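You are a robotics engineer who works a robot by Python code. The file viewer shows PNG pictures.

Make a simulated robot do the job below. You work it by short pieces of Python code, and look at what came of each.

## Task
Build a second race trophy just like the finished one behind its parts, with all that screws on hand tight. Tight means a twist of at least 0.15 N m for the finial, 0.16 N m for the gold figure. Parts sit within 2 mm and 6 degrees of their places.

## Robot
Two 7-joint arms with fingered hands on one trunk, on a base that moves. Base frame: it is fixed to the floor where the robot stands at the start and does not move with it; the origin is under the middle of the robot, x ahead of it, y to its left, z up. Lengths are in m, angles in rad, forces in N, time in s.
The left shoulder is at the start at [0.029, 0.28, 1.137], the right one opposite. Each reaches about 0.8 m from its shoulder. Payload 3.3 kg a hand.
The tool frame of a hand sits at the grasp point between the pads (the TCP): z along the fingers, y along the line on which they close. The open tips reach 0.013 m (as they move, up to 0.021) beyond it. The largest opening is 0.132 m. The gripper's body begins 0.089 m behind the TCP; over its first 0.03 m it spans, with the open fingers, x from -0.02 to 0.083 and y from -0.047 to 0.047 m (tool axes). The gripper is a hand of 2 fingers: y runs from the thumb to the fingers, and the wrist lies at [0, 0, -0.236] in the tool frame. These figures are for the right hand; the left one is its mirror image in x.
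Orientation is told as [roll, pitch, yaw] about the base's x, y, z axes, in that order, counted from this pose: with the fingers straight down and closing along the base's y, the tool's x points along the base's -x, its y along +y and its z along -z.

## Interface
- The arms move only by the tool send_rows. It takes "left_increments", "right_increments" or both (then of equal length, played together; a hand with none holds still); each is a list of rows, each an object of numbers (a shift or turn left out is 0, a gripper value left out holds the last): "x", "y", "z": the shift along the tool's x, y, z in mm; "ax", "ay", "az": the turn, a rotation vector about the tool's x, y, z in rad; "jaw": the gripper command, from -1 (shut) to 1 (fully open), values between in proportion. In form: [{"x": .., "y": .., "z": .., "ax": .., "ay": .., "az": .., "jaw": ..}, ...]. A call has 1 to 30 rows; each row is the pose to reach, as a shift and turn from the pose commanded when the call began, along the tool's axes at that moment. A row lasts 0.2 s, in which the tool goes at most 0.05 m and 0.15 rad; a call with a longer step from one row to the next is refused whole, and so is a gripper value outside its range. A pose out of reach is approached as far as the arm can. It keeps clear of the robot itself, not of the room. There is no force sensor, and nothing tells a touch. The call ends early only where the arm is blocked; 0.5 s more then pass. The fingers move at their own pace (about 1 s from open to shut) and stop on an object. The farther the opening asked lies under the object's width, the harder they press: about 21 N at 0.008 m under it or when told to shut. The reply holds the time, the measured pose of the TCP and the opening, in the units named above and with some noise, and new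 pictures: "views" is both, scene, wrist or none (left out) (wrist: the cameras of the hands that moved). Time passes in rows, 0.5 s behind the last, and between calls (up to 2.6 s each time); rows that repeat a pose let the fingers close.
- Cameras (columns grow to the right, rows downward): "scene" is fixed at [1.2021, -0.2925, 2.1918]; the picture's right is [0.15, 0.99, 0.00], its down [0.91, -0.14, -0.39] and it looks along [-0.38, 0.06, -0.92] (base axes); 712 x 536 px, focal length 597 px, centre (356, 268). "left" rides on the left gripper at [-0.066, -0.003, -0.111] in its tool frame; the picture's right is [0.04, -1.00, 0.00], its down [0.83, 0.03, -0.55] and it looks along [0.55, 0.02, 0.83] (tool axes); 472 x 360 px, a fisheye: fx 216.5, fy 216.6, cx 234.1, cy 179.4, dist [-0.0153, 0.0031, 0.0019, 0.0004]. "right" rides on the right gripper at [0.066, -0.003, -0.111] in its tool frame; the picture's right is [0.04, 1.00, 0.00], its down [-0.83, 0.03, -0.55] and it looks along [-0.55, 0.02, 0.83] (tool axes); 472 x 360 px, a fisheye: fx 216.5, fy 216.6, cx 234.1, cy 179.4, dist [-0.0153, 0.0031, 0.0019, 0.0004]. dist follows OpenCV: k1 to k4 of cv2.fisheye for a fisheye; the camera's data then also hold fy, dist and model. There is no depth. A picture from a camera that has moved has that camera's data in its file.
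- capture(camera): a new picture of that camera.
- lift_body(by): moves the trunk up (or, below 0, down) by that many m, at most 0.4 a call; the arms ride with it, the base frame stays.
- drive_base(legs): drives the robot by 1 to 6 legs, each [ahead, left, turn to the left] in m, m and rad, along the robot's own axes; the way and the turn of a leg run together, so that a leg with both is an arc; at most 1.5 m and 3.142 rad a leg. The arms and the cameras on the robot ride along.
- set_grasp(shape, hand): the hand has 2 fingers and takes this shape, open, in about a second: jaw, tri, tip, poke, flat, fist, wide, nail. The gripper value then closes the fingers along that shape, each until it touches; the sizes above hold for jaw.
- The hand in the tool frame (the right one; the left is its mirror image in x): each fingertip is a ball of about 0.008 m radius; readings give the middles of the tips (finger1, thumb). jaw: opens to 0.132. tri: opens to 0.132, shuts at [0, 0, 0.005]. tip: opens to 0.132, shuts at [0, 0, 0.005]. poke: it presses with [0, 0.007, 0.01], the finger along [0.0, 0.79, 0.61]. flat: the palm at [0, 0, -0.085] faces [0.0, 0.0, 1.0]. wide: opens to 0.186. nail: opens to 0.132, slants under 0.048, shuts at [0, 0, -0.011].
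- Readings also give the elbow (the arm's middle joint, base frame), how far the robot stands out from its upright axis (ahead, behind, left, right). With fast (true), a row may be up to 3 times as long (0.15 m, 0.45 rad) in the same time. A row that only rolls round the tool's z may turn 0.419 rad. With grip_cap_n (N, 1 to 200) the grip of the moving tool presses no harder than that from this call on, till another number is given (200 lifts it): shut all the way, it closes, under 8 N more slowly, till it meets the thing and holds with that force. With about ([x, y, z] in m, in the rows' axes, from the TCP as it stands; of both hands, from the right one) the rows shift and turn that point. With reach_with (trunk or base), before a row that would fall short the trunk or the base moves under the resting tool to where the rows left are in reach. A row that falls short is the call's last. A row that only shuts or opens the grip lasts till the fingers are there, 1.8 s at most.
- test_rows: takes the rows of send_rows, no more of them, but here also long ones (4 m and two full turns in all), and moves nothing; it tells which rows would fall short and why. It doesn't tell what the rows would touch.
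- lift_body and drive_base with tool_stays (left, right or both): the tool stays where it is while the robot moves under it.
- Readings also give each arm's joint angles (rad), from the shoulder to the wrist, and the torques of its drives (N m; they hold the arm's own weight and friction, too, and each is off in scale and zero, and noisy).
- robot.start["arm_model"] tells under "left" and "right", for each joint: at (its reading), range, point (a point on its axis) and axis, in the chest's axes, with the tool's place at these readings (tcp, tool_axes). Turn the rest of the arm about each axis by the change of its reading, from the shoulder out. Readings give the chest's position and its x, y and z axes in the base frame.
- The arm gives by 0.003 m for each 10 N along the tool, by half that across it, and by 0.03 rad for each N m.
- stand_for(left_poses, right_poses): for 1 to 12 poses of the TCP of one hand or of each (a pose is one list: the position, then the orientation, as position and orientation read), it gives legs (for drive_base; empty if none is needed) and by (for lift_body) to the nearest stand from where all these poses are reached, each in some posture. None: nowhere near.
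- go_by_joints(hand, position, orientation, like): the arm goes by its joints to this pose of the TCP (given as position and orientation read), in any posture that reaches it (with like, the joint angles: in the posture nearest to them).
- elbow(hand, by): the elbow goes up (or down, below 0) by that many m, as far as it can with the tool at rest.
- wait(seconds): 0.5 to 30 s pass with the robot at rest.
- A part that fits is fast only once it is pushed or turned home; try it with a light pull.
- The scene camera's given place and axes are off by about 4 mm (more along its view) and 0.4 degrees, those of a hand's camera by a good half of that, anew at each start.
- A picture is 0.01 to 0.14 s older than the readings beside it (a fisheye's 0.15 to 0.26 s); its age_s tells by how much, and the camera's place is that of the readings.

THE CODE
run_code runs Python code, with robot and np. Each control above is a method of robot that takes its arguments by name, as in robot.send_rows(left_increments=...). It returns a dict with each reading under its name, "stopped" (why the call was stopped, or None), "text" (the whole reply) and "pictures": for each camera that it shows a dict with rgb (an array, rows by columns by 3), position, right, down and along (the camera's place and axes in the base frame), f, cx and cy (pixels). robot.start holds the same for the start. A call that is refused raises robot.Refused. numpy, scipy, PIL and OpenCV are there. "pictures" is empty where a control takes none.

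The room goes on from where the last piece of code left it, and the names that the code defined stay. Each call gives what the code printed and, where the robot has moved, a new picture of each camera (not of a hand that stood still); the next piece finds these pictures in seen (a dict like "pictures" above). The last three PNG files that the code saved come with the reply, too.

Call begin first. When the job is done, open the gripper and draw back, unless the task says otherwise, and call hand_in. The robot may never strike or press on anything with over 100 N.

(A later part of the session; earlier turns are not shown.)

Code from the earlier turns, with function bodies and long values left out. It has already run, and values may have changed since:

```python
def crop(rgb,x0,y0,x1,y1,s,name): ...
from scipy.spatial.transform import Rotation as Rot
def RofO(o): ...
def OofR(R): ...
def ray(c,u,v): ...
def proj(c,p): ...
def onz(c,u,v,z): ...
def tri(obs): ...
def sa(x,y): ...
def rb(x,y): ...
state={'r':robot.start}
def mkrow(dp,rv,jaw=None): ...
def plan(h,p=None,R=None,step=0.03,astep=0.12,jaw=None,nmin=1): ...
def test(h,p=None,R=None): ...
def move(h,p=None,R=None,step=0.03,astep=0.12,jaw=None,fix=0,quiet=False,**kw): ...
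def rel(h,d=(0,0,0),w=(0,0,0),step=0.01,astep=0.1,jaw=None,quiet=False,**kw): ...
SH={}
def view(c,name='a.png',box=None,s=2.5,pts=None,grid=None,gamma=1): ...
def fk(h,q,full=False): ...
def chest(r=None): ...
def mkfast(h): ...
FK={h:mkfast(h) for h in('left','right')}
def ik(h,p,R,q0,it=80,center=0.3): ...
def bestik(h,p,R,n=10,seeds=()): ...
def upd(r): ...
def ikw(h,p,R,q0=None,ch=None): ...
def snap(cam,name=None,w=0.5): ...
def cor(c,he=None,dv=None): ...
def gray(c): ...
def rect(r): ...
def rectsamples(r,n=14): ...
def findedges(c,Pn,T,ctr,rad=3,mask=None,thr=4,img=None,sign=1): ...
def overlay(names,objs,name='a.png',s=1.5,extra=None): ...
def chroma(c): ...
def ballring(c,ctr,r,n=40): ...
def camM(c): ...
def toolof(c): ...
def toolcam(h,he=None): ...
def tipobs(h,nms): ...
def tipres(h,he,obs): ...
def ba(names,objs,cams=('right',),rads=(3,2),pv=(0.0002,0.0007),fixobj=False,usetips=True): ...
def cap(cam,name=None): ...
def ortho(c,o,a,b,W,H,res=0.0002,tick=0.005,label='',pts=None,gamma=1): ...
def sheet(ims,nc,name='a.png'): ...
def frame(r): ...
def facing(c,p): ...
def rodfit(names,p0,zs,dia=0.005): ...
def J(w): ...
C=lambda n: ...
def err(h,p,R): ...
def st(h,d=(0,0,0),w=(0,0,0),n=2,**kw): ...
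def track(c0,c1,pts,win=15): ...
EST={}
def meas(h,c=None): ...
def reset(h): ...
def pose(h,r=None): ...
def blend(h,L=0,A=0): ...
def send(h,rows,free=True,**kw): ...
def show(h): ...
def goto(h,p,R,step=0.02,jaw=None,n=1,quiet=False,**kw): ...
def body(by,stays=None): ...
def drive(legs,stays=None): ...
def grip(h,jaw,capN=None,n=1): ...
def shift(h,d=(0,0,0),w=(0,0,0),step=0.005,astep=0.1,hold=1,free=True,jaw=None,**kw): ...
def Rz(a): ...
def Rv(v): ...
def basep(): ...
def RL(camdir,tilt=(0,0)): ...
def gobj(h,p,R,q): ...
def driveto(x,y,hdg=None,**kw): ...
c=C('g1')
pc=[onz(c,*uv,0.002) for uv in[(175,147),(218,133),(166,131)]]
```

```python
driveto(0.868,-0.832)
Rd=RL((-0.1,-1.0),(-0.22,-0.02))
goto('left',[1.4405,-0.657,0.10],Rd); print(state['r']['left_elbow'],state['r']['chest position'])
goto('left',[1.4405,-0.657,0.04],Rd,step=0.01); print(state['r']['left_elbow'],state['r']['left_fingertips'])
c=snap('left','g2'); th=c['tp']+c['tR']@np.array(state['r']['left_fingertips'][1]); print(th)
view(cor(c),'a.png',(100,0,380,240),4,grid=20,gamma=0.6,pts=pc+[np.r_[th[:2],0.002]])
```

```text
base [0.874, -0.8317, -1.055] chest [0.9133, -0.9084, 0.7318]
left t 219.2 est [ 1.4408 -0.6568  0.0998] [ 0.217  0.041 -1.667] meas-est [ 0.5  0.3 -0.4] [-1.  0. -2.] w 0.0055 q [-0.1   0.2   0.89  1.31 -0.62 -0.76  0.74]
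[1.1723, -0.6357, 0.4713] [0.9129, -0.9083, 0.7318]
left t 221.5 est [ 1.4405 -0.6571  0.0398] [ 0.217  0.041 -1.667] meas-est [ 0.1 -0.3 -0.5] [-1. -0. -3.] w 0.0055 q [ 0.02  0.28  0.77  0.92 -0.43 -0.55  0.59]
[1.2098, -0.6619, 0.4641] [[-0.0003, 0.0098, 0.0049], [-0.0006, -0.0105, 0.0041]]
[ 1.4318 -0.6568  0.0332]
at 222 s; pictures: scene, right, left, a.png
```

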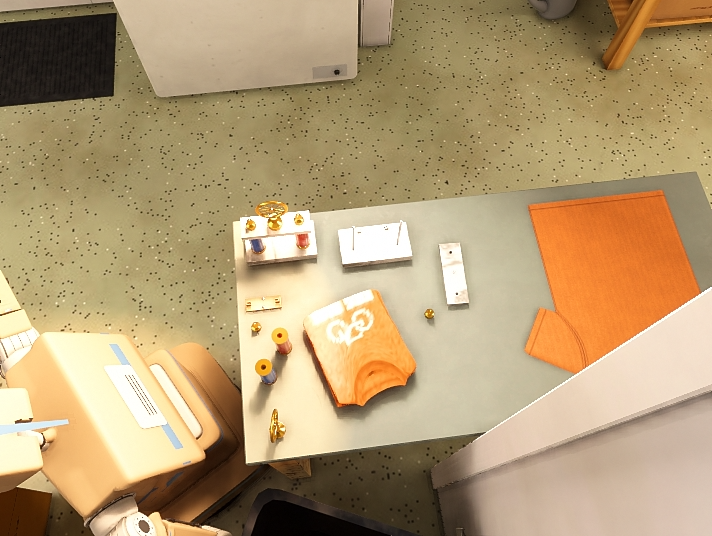

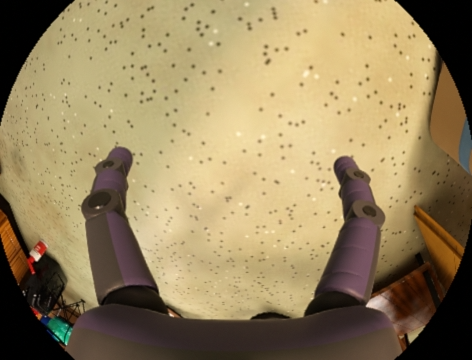

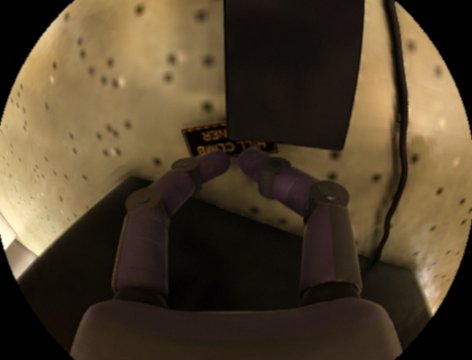

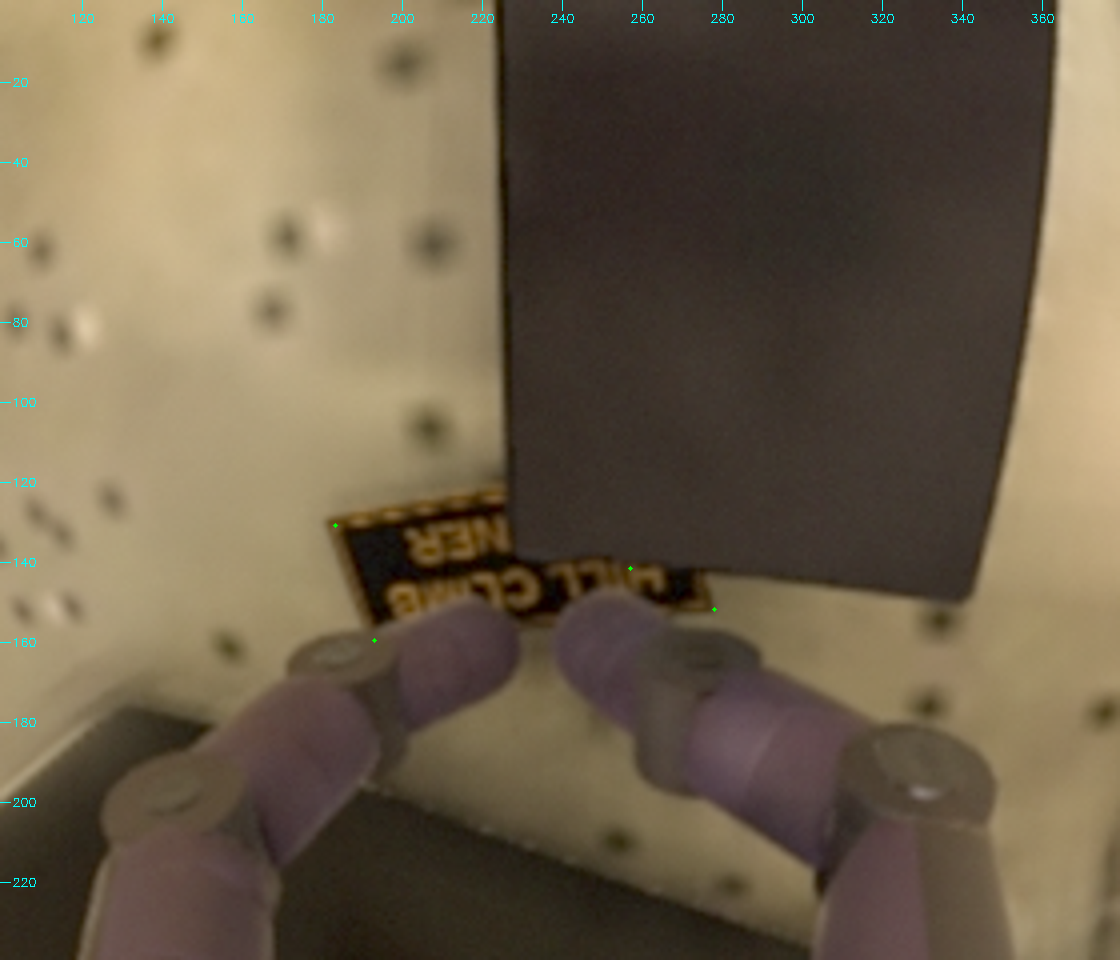

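```python
goto('left',[1.442,-0.659,0.020],Rd,step=0.005)
for i in range(5):
    r=shift('left',(0,0,-0.001),free=False); p,R=meas('left')
    print(round(EST['left'][0][2],4),np.round(p,4),r['left_fingertips'],r['left_joint torques'])
c=snap('left','g3'); view(cor(c),'a.png',(100,0,380,240),4,grid=20,gamma=0.6)
```

```text
left t 223.6 est [ 1.442  -0.6588  0.0198] [ 0.217  0.041 -1.665] meas-est [ 0.   0.8 -0.7] [-1. -0.  4.] w 0.0055 q [ 0.11  0.32  0.73  0.72 -0.37 -0.45  0.54]
0.0188 [ 1.4407 -0.6578  0.0193] [[-0.0003, 0.0098, 0.0049], [0.0001, -0.0089, 0.0051]] [-2.42, 6.6, 1.98, 1.67, 0.23, 0.08, 0.02]
0.0178 [ 1.4419 -0.6572  0.0185] [[-0.0003, 0.0098, 0.0049], [0.0, -0.0095, 0.0039]] [-1.86, 6.61, 1.86, 2.0, 0.38, 0.03, 0.08]
0.0168 [ 1.4414 -0.6571  0.0183] [[-0.0003, 0.0098, 0.0049], [0.0, -0.0095, 0.0039]] [-2.28, 6.31, 1.67, 1.43, 0.45, 0.0, 0.06]
0.0158 [ 1.4415 -0.6571  0.0182] [[-0.0003, 0.0098, 0.0049], [0.0, -0.0095, 0.0039]] [-1.71, 4.27, 1.36, 0.91, 0.21, 0.06, 0.09]
0.0148 [ 1.4422 -0.6576  0.0181] [[-0.0003, 0.0098, 0.0049], [0.0, -0.0105, 0.0041]] [-1.74, 3.62, 0.68, 0.33, 0.33, -0.03, 0.07]
at 227 s; pictures: scene, left, a.png
```

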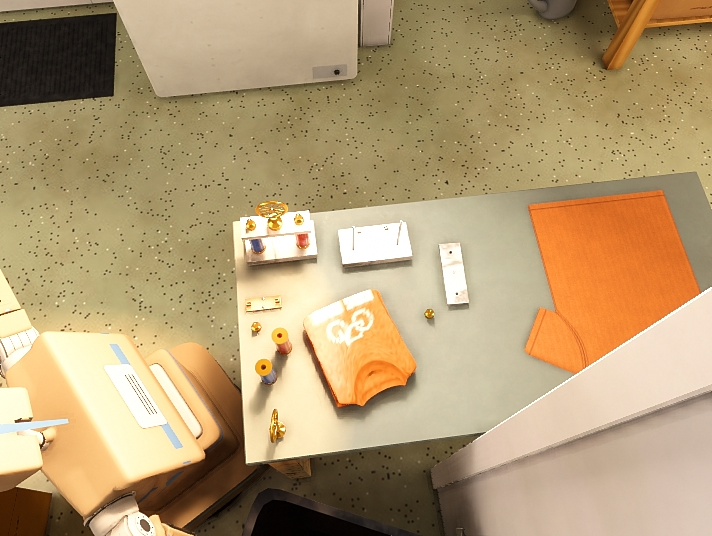

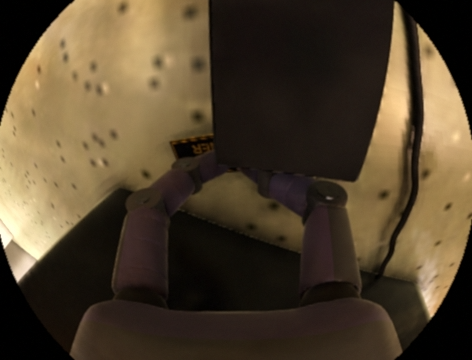

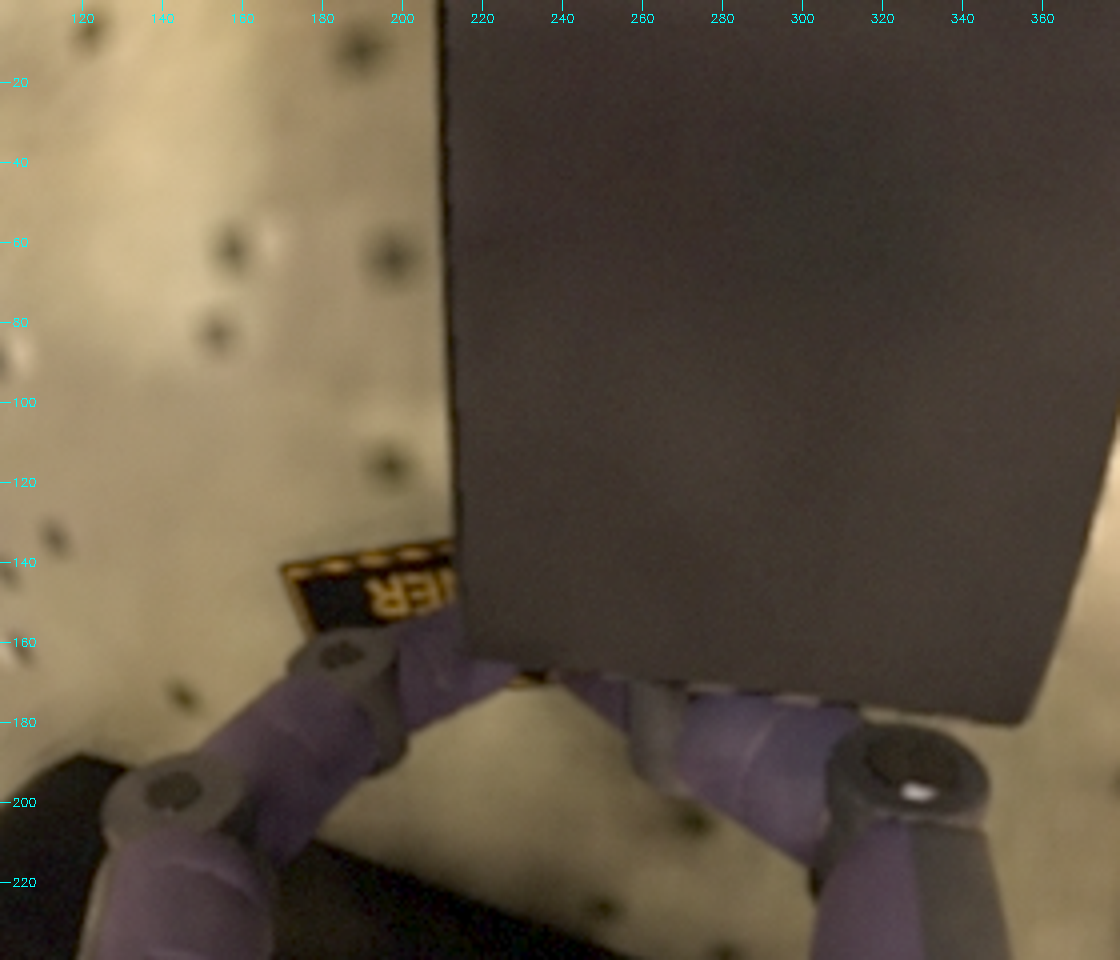

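```python
shift('left',(0,0,0.0012),free=False)
r=shift('left',(-0.028,0.012,0),step=0.004,free=False); show('left'); print(r['left_joint torques'],r['left_elbow'])
c=snap('left','g4'); view(cor(c),'a.png',(100,0,380,240),4,grid=20,gamma=0.6,pts=pc)
```

```text
left t 230.0 est [ 1.414  -0.6468  0.016 ] [ 0.217  0.041 -1.665] meas-est [1.3 0.4 1.2] [-3. -2.  5.] w 0.0041 q [ 0.03  0.26  0.74  0.8  -0.37 -0.43  0.55]
[-4.42, 3.69, 1.54, 0.62, 0.07, -0.51, 0.05] [1.2043, -0.6648, 0.4651]
at 231 s; pictures: scene, left, a.png
```

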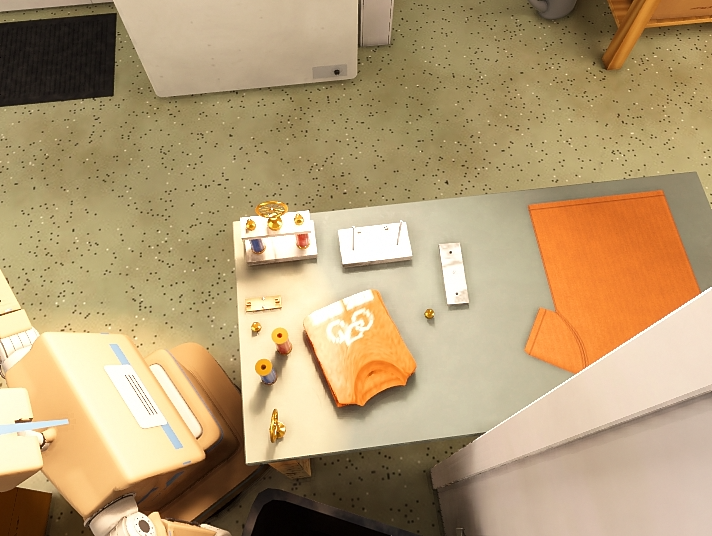

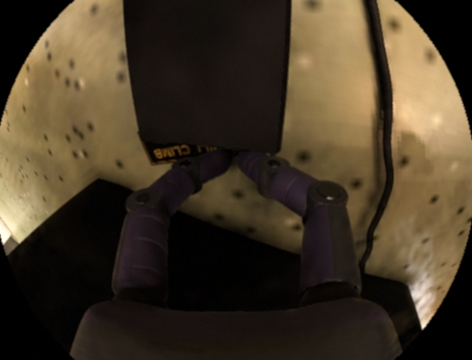

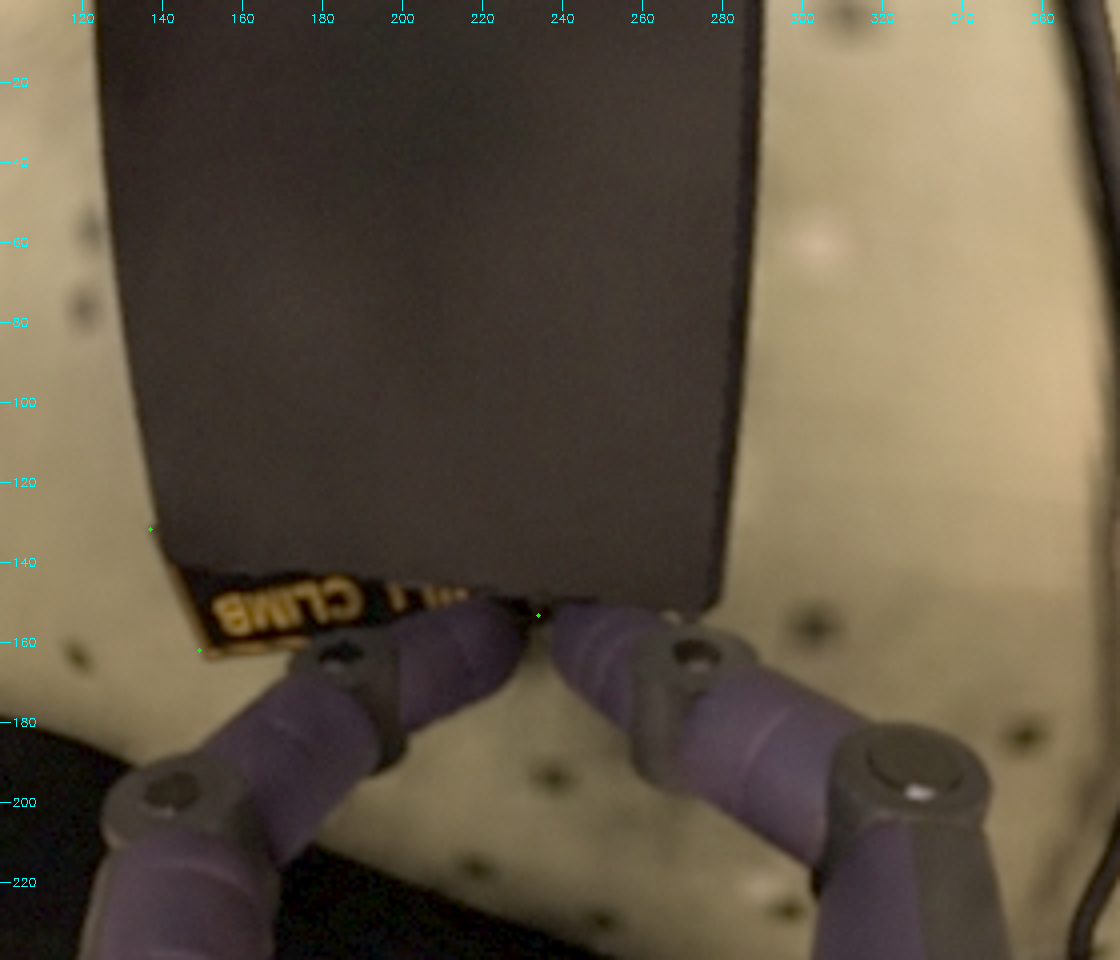

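```python
shift('left',(0,0,0.03),step=0.008); reset('left')
goto('left',[1.37,-0.65,0.11],Rd)
r=upd(robot.set_grasp(shape='poke',hand='left')); print(r['left_fingertips'],r['left_gripper_width'])
c=snap('left','g5',w=1); print(state['r']['left_fingertips']); view(cor(c),'a.png',grid=20,gamma=0.6,pts=pc); print(state['r']['left_elbow'])
```

```text
left t 233.8 est [ 1.3696 -0.6504  0.1097] [ 0.217  0.042 -1.667] meas-est [-0.7 -0.6 -0.5] [ 1.  1. -2.] w 0.0054 q [-0.27  0.02  0.85  1.54 -0.58 -0.75  0.76]
[[-0.0001, 0.0103, -0.0288], [-0.0006, 0.0003, 0.0054]] 0.0
[[0.0002, 0.0108, -0.0336], [-0.0001, 0.0005, 0.0055]]
[1.1051, -0.6212, 0.485]
at 236 s; pictures: scene, left, a.png
```

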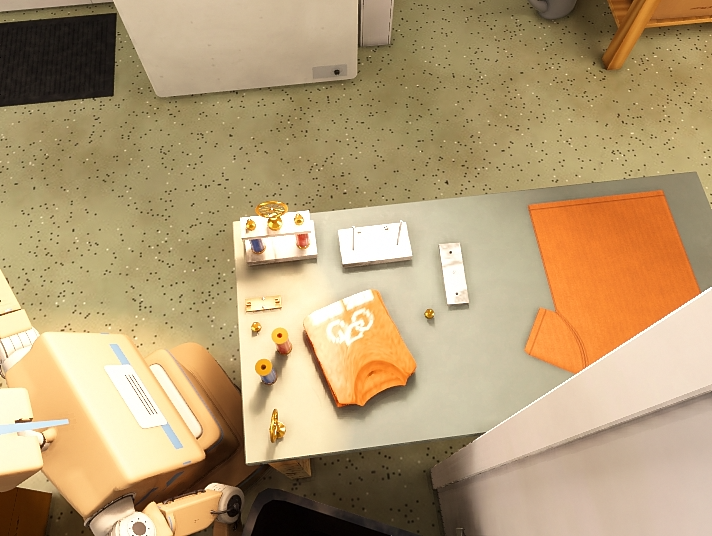

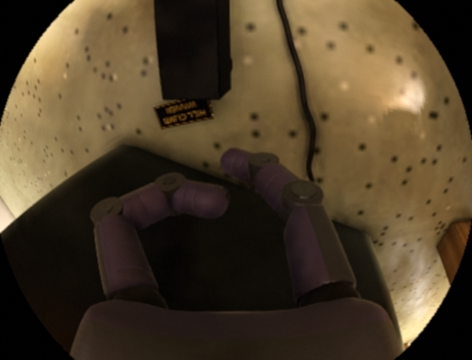

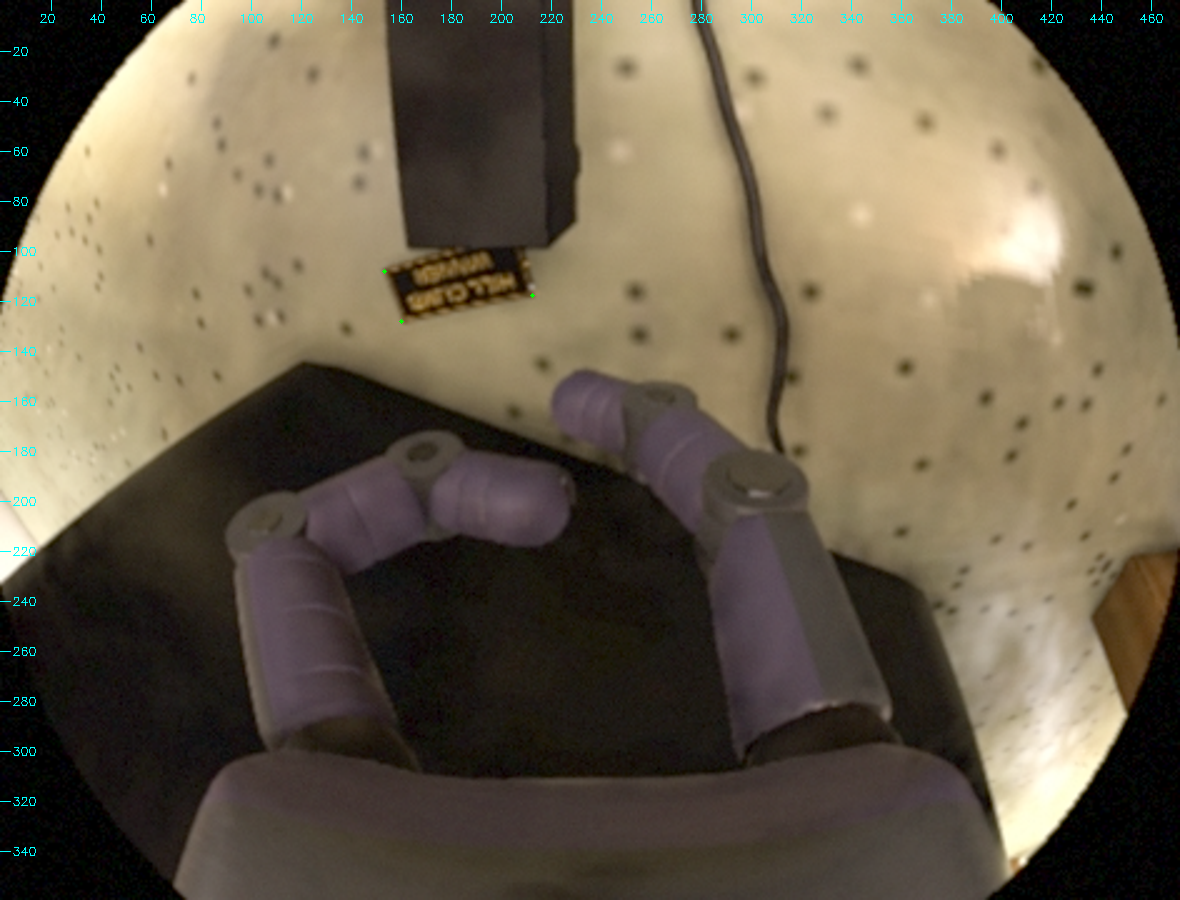

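```python
r=upd(robot.set_grasp(shape='jaw',hand='left')); grip('left',J(0.084),10,n=5); print(state['r']['trunk travel left (down, up)'])
body(-0.01,'left')
driveto(0.903,-0.835)
Rd=RL((-0.2,-0.98),(-0.03,-0.15)); print(Rd)
for t in([1.453,-0.657,0.10],[1.453,-0.657,0.013]):
    q,e,m,el=ikw('left',t,Rd); cp,cR=chest(); pts=FK['left'](q)[3]@cR.T+cp
    nb=np.array([-0.41,-0.912]); print(np.round(q,2),e); print(np.round(np.c_[pts,(pts[:,:2]-[1.416,-0.563])@nb-0.11*pts[:,2]],3))
show('left'); print(state['r']['left_fingertips'])
```

```text
width 0.0835 [[-0.0001, 0.0487, 0.006], [0.0, -0.0503, 0.0047]]
[-0.014, 0.746]
chest [0.914, -0.9099, 0.7238]
base [0.8999, -0.8334, -1.057] chest [0.9429, -0.9145, 0.7242]
[[ 0.1977  0.9798  0.0299]
 [ 0.9684 -0.1999  0.1494]
 [ 0.1524 -0.0006 -0.9883]]
[-0.05  0.32  0.82  1.28 -0.83 -1.01  0.89] 6.828398484182289e-16
[[ 1.139 -0.821  0.718  0.27 ]
 [ 1.197 -0.789  0.718  0.217]
 [ 1.201 -0.742  0.644  0.18 ]
 [ 1.239 -0.64   0.469  0.091]
 [ 1.417 -0.645  0.378  0.033]
 [ 1.446 -0.692  0.334  0.069]
 [ 1.448 -0.684  0.279  0.067]]
[ 0.18  0.39  0.61  0.68 -0.42 -0.69  0.55] 3.21856066503085e-16
[[ 1.139 -0.821  0.718  0.27 ]
 [ 1.197 -0.789  0.718  0.217]
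 [ 1.215 -0.755  0.64   0.187]
 [ 1.284 -0.688  0.457  0.118]
 [ 1.412 -0.67   0.304  0.066]
 [ 1.446 -0.692  0.247  0.078]
 [ 1.448 -0.684  0.192  0.076]]
left t 241.8 est [ 1.399 -0.654  0.11 ] [ 0.218  0.042 -1.669] meas-est [0. 0. 0.] [0. 0. 0.] w 0.0837 q [-0.28  0.02  0.87  1.59 -0.62 -0.77  0.79]
[[-0.0001, 0.0487, 0.006], [0.0, -0.0503, 0.0047]]
at 242 s; pictures: scene, right, left
```

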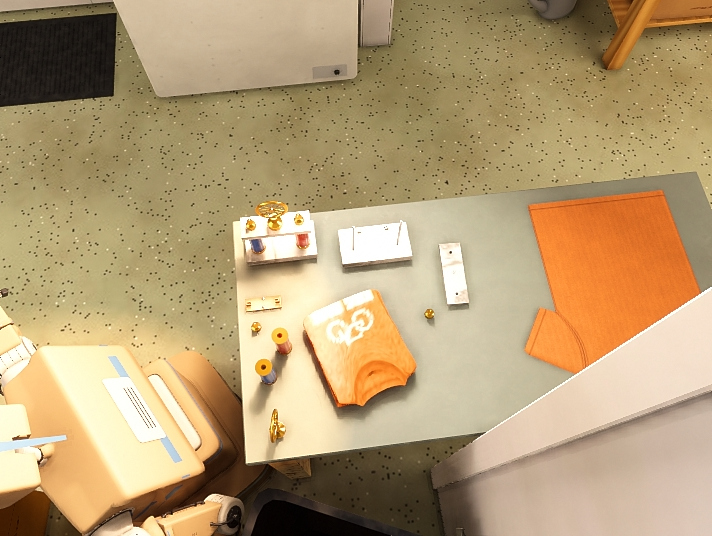

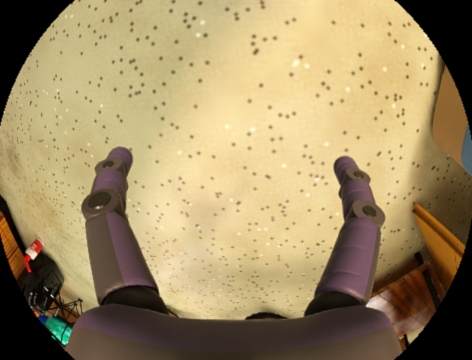

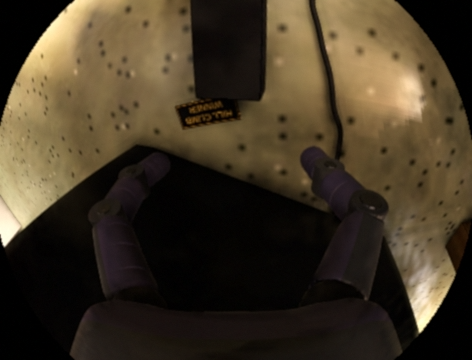

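```python
def armpts(h,q):
    cp,cR=chest(); T,RR,Jc,pts=FK[h](np.array(q,float)); return np.vstack([pts,T])@cR.T+cp
def binclr(pts): return (pts[:,:2]-[1.416,-0.563])@np.array([-0.41,-0.912])-0.11*pts[:,2]
def swivel(h,p,R,q0,steps):
    cp,cR=chest(); pl=cR.T@(np.asarray(p)-cp); Rl=cR.T@R; q=ik(h,pl,Rl,q0,30,center=0)[0]; out=[q]; prev=None
    for i in range(abs(steps)):
        Jc=FK[h](q)[2]; n=np.linalg.svd(Jc)[2][-1]
        n=n*(np.sign(n[2])*np.sign(steps) if prev is None else np.sign(n@prev)); prev=n
        q,e,m,el=ik(h,pl,Rl,q+0.25*n,12,center=0)
        if e>1e-3: break
        out.append(q)
    return out
q=state['r']['left_joint angles']; print('now',np.round(binclr(armpts('left',q)),3))
for t,R in(([1.399,-0.654,0.11],pose('left')[1]),([1.43,-0.655,0.06],Rd),([1.453,-0.657,0.013],Rd)):
    print(t)
    for q in swivel('left',t,R,ikw('left',t,R)[0],9): pts=armpts('left',q); print(np.round(q,2),np.round(binclr(pts)[3:7],3),np.round(pts[3],2),np.round(pts[4],2))
```

```text
now [0.27  0.217 0.19  0.118 0.055 0.077 0.077 0.077]
[1.399, -0.654, 0.11]
[-0.38  0.14  0.68  1.59 -0.55 -0.7   0.98] [0.08  0.05  0.078 0.078] [ 1.15 -0.59  0.5 ] [ 1.31 -0.62  0.39]
[-0.3   0.04  0.82  1.59 -0.6  -0.75  0.83] [0.109 0.055 0.078 0.078] [ 1.14 -0.62  0.49] [ 1.31 -0.62  0.39]
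[-0.21 -0.04  0.97  1.58 -0.64 -0.81  0.68] [0.139 0.06  0.078 0.078] [ 1.13 -0.64  0.47] [ 1.3  -0.62  0.38]
[-0.12 -0.12  1.11  1.58 -0.66 -0.86  0.52] [0.168 0.068 0.078 0.078] [ 1.12 -0.67  0.46] [ 1.29 -0.63  0.38]
[-0.02 -0.17  1.25  1.58 -0.67 -0.92  0.37] [0.195 0.076 0.078 0.078] [ 1.12 -0.7   0.45] [ 1.29 -0.63  0.37]
[ 0.08 -0.22  1.39  1.58 -0.66 -0.97  0.2 ] [0.22  0.085 0.078 0.078] [ 1.12 -0.72  0.44] [ 1.28 -0.64  0.37]
[ 0.19 -0.25  1.53  1.59 -0.63 -1.02  0.03] [0.243 0.096 0.078 0.078] [ 1.12 -0.75  0.44] [ 1.28 -0.65  0.36]
[ 0.29 -0.27  1.65  1.59 -0.58 -1.07 -0.14] [0.263 0.106 0.078 0.078] [ 1.13 -0.78  0.43] [ 1.28 -0.66  0.36]
[ 0.39 -0.27  1.77  1.6  -0.5  -1.1  -0.32] [0.28  0.116 0.078 0.078] [ 1.14 -0.8   0.43] [ 1.28 -0.67  0.36]
[ 0.48 -0.27  1.87  1.61 -0.42 -1.13 -0.51] [0.293 0.126 0.078 0.078] [ 1.16 -0.82  0.43] [ 1.28 -0.68  0.36]
[1.43, -0.655, 0.06]
[-0.05  0.3   0.68  1.16 -0.61 -0.88  0.78] [0.098 0.053 0.081 0.079] [ 1.23 -0.64  0.47] [ 1.39 -0.65  0.34]
[-0.01  0.22  0.8   1.17 -0.55 -0.95  0.6 ] [0.118 0.061 0.081 0.079] [ 1.22 -0.66  0.46] [ 1.38 -0.66  0.34]
[ 0.04  0.16  0.9   1.19 -0.47 -1.    0.41] [0.138 0.071 0.081 0.079] [ 1.21 -0.68  0.45] [ 1.37 -0.66  0.33]
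[ 0.09  0.1   0.99  1.2  -0.37 -1.04  0.23] [0.158 0.082 0.081 0.079] [ 1.2  -0.69  0.44] [ 1.37 -0.67  0.33]
[ 0.15  0.05  1.07  1.21 -0.26 -1.07  0.03] [0.176 0.094 0.081 0.079] [ 1.2  -0.71  0.44] [ 1.36 -0.68  0.33]
[ 0.21  0.01  1.14  1.22 -0.13 -1.09 -0.16] [0.194 0.105 0.081 0.079] [ 1.19 -0.73  0.43] [ 1.36 -0.69  0.32]
[ 0.27 -0.02  1.22  1.22 -0.01 -1.09 -0.35] [0.21  0.116 0.081 0.079] [ 1.2  -0.75  0.43] [ 1.36 -0.7   0.32]
[ 0.33 -0.04  1.29  1.22  0.12 -1.09 -0.54] [0.224 0.125 0.081 0.079] [ 1.2  -0.76  0.43] [ 1.36 -0.72  0.32]
[ 0.4  -0.05  1.36  1.21  0.24 -1.07 -0.73] [0.237 0.133 0.081 0.079] [ 1.21 -0.78  0.43] [ 1.37 -0.73  0.32]
[ 0.48 -0.05  1.45  1.2   0.36 -1.05 -0.92] [0.247 0.138 0.081 0.079] [ 1.22 -0.8   0.43] [ 1.38 -0.74  0.32]
[1.453, -0.657, 0.013]
[ 0.18  0.39  0.61  0.68 -0.42 -0.69  0.55] [0.118 0.066 0.078 0.076] [ 1.28 -0.69  0.46] [ 1.41 -0.67  0.3 ]
[ 0.2   0.33  0.74  0.7  -0.34 -0.74  0.37] [0.13  0.073 0.078 0.076] [ 1.27 -0.7   0.45] [ 1.4  -0.67  0.3 ]
[ 0.23  0.28  0.87  0.72 -0.26 -0.79  0.19] [0.143 0.082 0.078 0.076] [ 1.27 -0.71  0.45] [ 1.4  -0.68  0.3 ]
[ 0.27  0.24  0.98  0.74 -0.17 -0.82  0.  ] [0.157 0.092 0.078 0.076] [ 1.26 -0.72  0.44] [ 1.39 -0.69  0.29]
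[ 0.32  0.2   1.09  0.75 -0.06 -0.84 -0.19] [0.17  0.101 0.078 0.076] [ 1.26 -0.73  0.44] [ 1.39 -0.7   0.29]
[ 0.37  0.18  1.2   0.75  0.04 -0.84 -0.38] [0.182 0.11  0.078 0.076] [ 1.26 -0.75  0.44] [ 1.39 -0.71  0.29]
[ 0.43  0.16  1.31  0.74  0.14 -0.83 -0.57] [0.193 0.117 0.078 0.076] [ 1.26 -0.76  0.43] [ 1.4  -0.72  0.29]
[ 0.49  0.16  1.43  0.73  0.24 -0.8  -0.75] [0.2   0.123 0.078 0.076] [ 1.27 -0.77  0.44] [ 1.4  -0.73  0.29]
[ 0.55  0.17  1.55  0.71  0.32 -0.76 -0.94] [0.206 0.125 0.078 0.076] [ 1.28 -0.78  0.44] [ 1.41 -0.73  0.29]
[ 0.61  0.19  1.68  0.69  0.4  -0.7  -1.12] [0.208 0.125 0.078 0.076] [ 1.29 -0.79  0.44] [ 1.42 -0.74  0.29]
at 242 s; pictures: none, as the robot has not moved
```

```python
def clr():
    pts=armpts('left',state['r']['left_joint angles']); print('  bin clr',np.round(binclr(pts)[3:7],3),'elbow',np.round(pts[3],3))
print(state['r']['left_elbow']); r=upd(robot.elbow(hand='left',by=-0.032)); reset('left'); show('left'); clr()
goto('left',[1.40,-0.652,0.075],RL((-0.15,-0.99),(-0.15,-0.06))); clr()
goto('left',[1.43,-0.654,0.07],RL((-0.2,-0.98),(-0.06,-0.12))); clr()
c=snap('left','g6'); view(cor(c),'a.png',grid=20,gamma=0.6,pts=pc)
```

```text
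[1.1334, -0.6231, 0.4865]
left t 242.6 est [ 1.3986 -0.655   0.1097] [ 0.216  0.04  -1.669] meas-est [0. 0. 0.] [0. 0. 0.] w 0.0837 q [-0.15 -0.09  1.08  1.58 -0.67 -0.84  0.58]
  bin clr [0.159 0.063 0.076 0.076] elbow [ 1.121 -0.661  0.466]
left t 244.0 est [ 1.4005 -0.6517  0.0749] [ 0.139  0.083 -1.716] meas-est [ 0.9  0.5 -0.1] [ 3.  1. -0.] w 0.0837 q [-0.1  -0.    0.98  1.4  -0.54 -0.85  0.48]
  bin clr [0.149 0.069 0.08  0.08 ] elbow [ 1.15  -0.662  0.458]
left t 245.3 est [ 1.43   -0.6542  0.07  ] [ 0.035  0.129 -1.77 ] meas-est [ 0.1 -0.5  0.1] [-2. -1. -1.] w 0.0837 q [-0.    0.13  0.95  1.26 -0.56 -0.98  0.47]
  bin clr [0.135 0.06  0.074 0.073] elbow [ 1.198 -0.667  0.451]
at 246 s; pictures: scene, left, a.png
```

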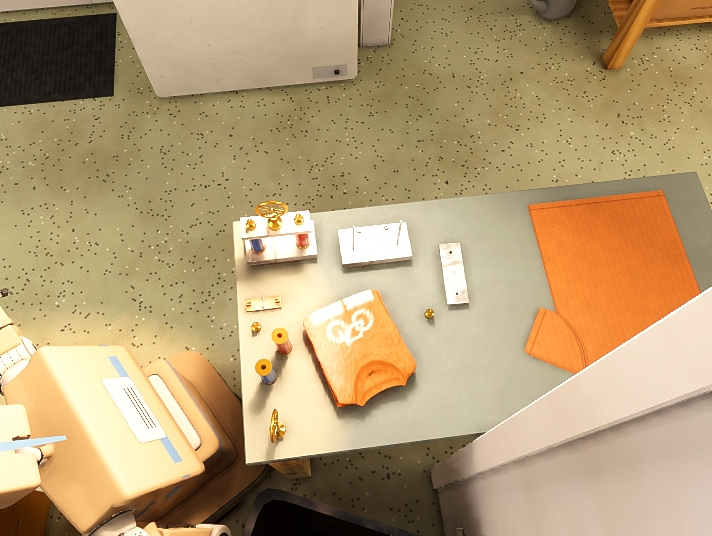

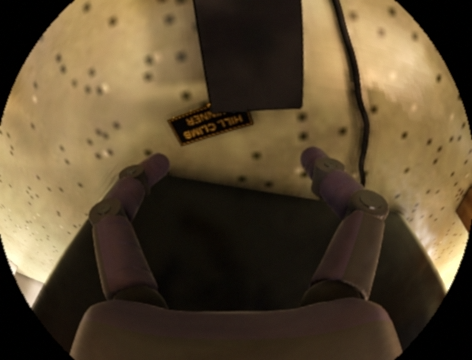

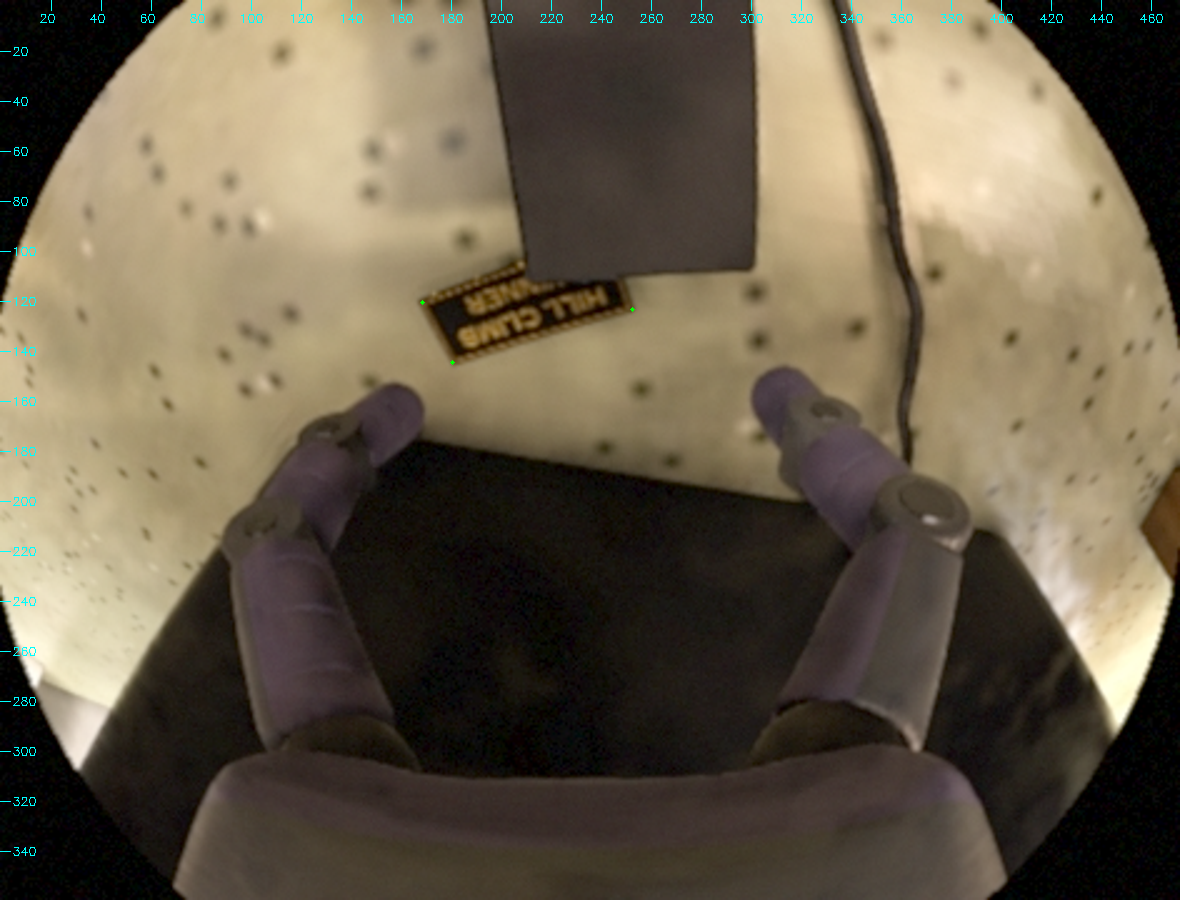

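```python
Rd=RL((-0.2,-0.98),(-0.036,-0.18))
goto('left',[1.449,-0.6495,0.04],Rd,step=0.01); clr()
goto('left',[1.449,-0.6495,0.019],Rd,step=0.005); clr()
def touch(h,d=(0,0,-0.001),n=5):
    for i in range(n):
        r=shift(h,d,free=False); p,R=meas(h)
        print(np.round(EST[h][0],4),np.round((p-EST[h][0])*1e3,1),r[h+'_fingertips'],r[h+'_joint torques'])
touch('left',n=5)
c=snap('left','g7'); view(cor(c),'a.png',(100,60,380,260),4,grid=20,gamma=0.6,pts=pc)
```

```text
left t 247.7 est [ 1.4489 -0.6495  0.04  ] [ 0.     0.184 -1.772] meas-est [-0.2 -0.1 -0. ] [-0. -6. -2.] w 0.0837 q [ 0.09  0.26  0.81  0.99 -0.39 -0.9   0.41]
  bin clr [0.128 0.068 0.076 0.072] elbow [ 1.241 -0.679  0.45 ]
left t 249.9 est [ 1.4486 -0.6495  0.019 ] [-0.001  0.183 -1.773] meas-est [-1.6 -0.  -0. ] [-0.  2. -2.] w 0.0837 q [ 0.15  0.3   0.76  0.82 -0.33 -0.8   0.37]
  bin clr [0.13  0.074 0.079 0.075] elbow [ 1.26  -0.69   0.449]
[ 1.4486 -0.6495  0.018 ] [-0.9  0.3  0.7] [[-0.0001, 0.0487, 0.006], [0.0, -0.0503, 0.0047]] [-0.9, 6.35, 1.65, 2.5, 0.32, -0.05, 0.05]
[ 1.4486 -0.6495  0.017 ] [ 0.9 -0.2 -0.5] [[-0.0001, 0.0487, 0.006], [0.0, -0.0503, 0.0047]] [-1.04, 6.94, 1.55, 2.41, 0.3, -0.1, 0.03]
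[ 1.4486 -0.6495  0.016 ] [ 0.7 -0.   0.6] [[-0.0001, 0.0487, 0.006], [0.0, -0.0503, 0.0047]] [-1.45, 6.35, 1.77, 2.54, 0.24, -0.06, 0.05]
[ 1.4486 -0.6495  0.015 ] [ 1.9 -0.3  0.5] [[0.0004, 0.0491, 0.0054], [0.0, -0.0503, 0.0047]] [-1.44, 5.99, 1.62, 2.6, 0.21, 0.03, 0.02]
[ 1.4486 -0.6495  0.014 ] [ 1.5 -0.1  1.2] [[0.0004, 0.0491, 0.0054], [0.0, -0.0503, 0.0047]] [-0.52, 6.38, 1.36, 1.74, 0.23, 0.19, -0.01]
at 254 s; pictures: scene, left, a.png
```

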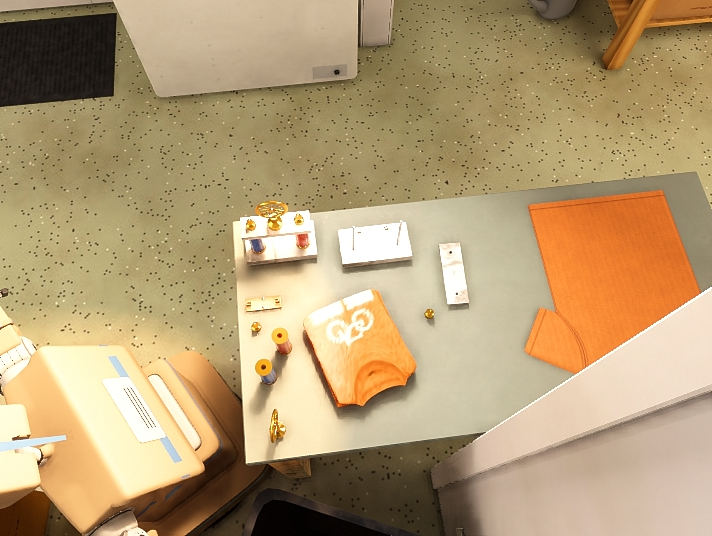

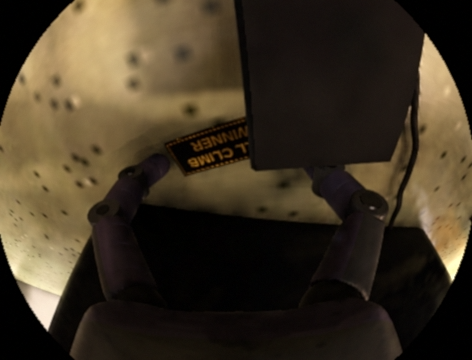

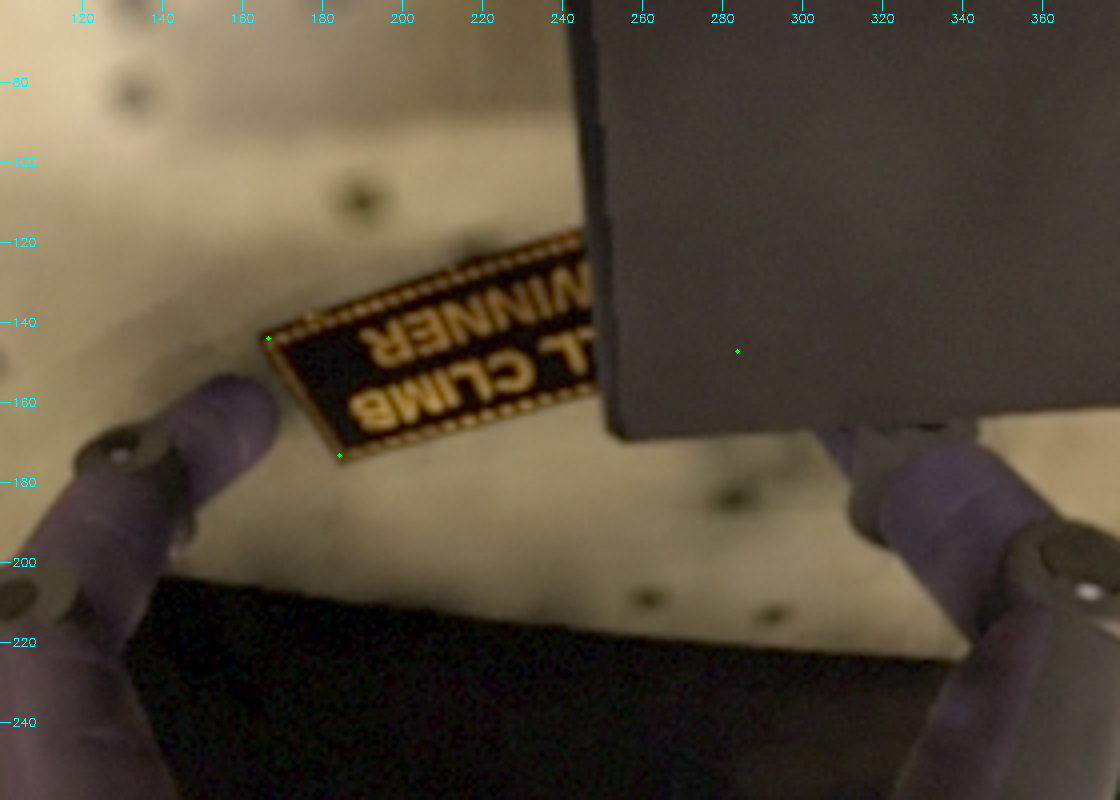

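```python
r=shift('left',(-0.028,0.001,0),step=0.003,free=False); show('left'); print(r['left_joint torques'],r['left_fingertips']); clr()
c=snap('left','g8'); view(cor(c),'a.png',(100,60,380,260),4,grid=20,gamma=0.6,pts=pc)
```

```text
left t 256.6 est [ 1.4206 -0.6485  0.014 ] [-0.001  0.183 -1.773] meas-est [-0.2  0.3  0.3] [ 2. -1. -2.] w 0.0805 q [ 0.09  0.23  0.74  0.9  -0.31 -0.8   0.39]
[-0.76, 5.16, 1.16, 2.94, 0.01, 0.44, -0.01] [[0.0004, 0.0491, 0.0054], [0.0, -0.0507, 0.0046]]
  bin clr [0.136 0.085 0.09  0.086] elbow [ 1.232 -0.683  0.446]
at 257 s; pictures: scene, left, a.png
```

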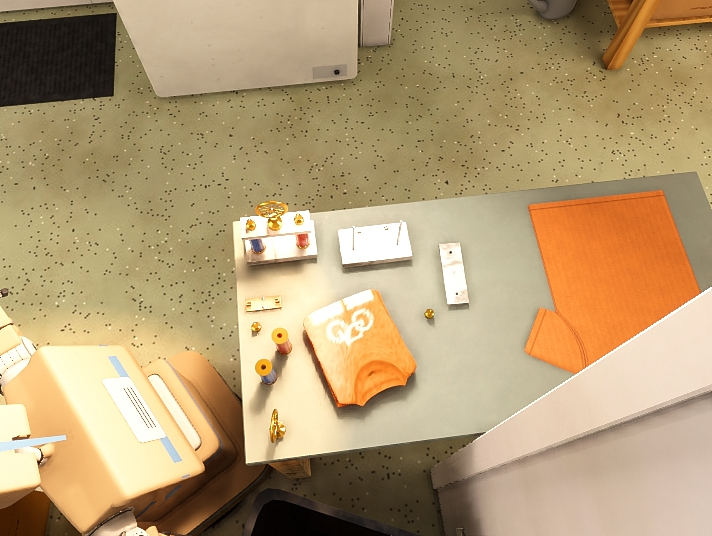

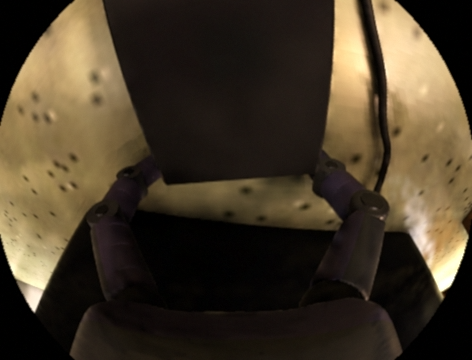

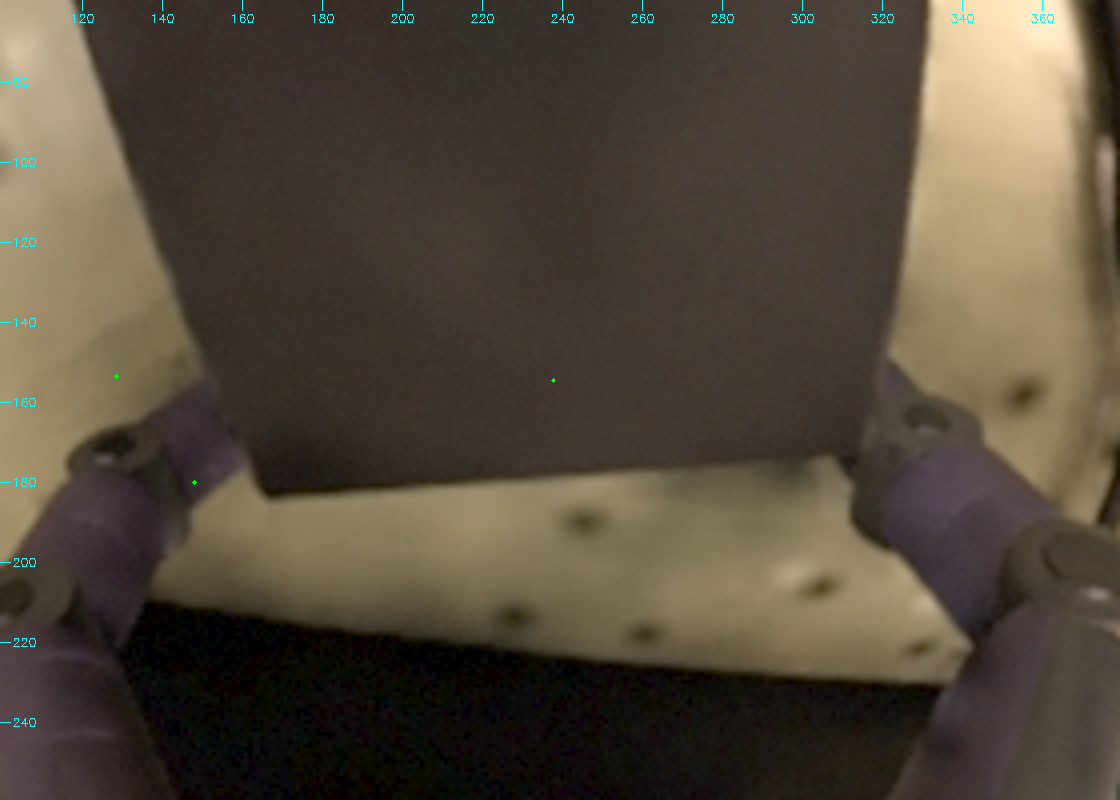

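```python
p0,Rc=pose('left'); tipT=np.array([0,0.049,0.0055]); tip=p0+Rc@tipT; Rd=RL((0,-1),(0,-0.1))
p1=tip-Rd@tipT+[-0.005,0,0]; print(tip,p1)
shift('left',p1-p0,Rot.from_matrix(Rd@Rc.T).as_rotvec(),astep=0.04,free=False); clr()
r=shift('left',(-0.038,0.001,0),step=0.003,free=False); show('left'); print(r['left_joint torques'],r['left_fingertips']); clr()
c=snap('left','g9'); view(cor(c),'a.png',(100,60,380,260),4,grid=20,gamma=0.6,pts=pc)
```

```text
[ 1.4688 -0.6573  0.0085] [ 1.4148 -0.6579  0.014 ]
  bin clr [0.144 0.078 0.082 0.083] elbow [ 1.23  -0.691  0.443]
left t 261.8 est [ 1.3768 -0.6569  0.014 ] [ 0.     0.1   -1.571] meas-est [ 0.3 -0.5  1.8] [ 4. -7. -0.] w 0.0846 q [ 0.04  0.09  0.89  1.03 -0.38 -0.82  0.5 ]
[-3.5, 3.21, 1.55, 1.92, 0.09, -0.18, 0.04] [[0.0001, 0.0491, 0.0059], [0.0, -0.0507, 0.0046]]
  bin clr [0.154 0.091 0.096 0.097] elbow [ 1.192 -0.684  0.443]
at 262 s; pictures: scene, left, a.png
```

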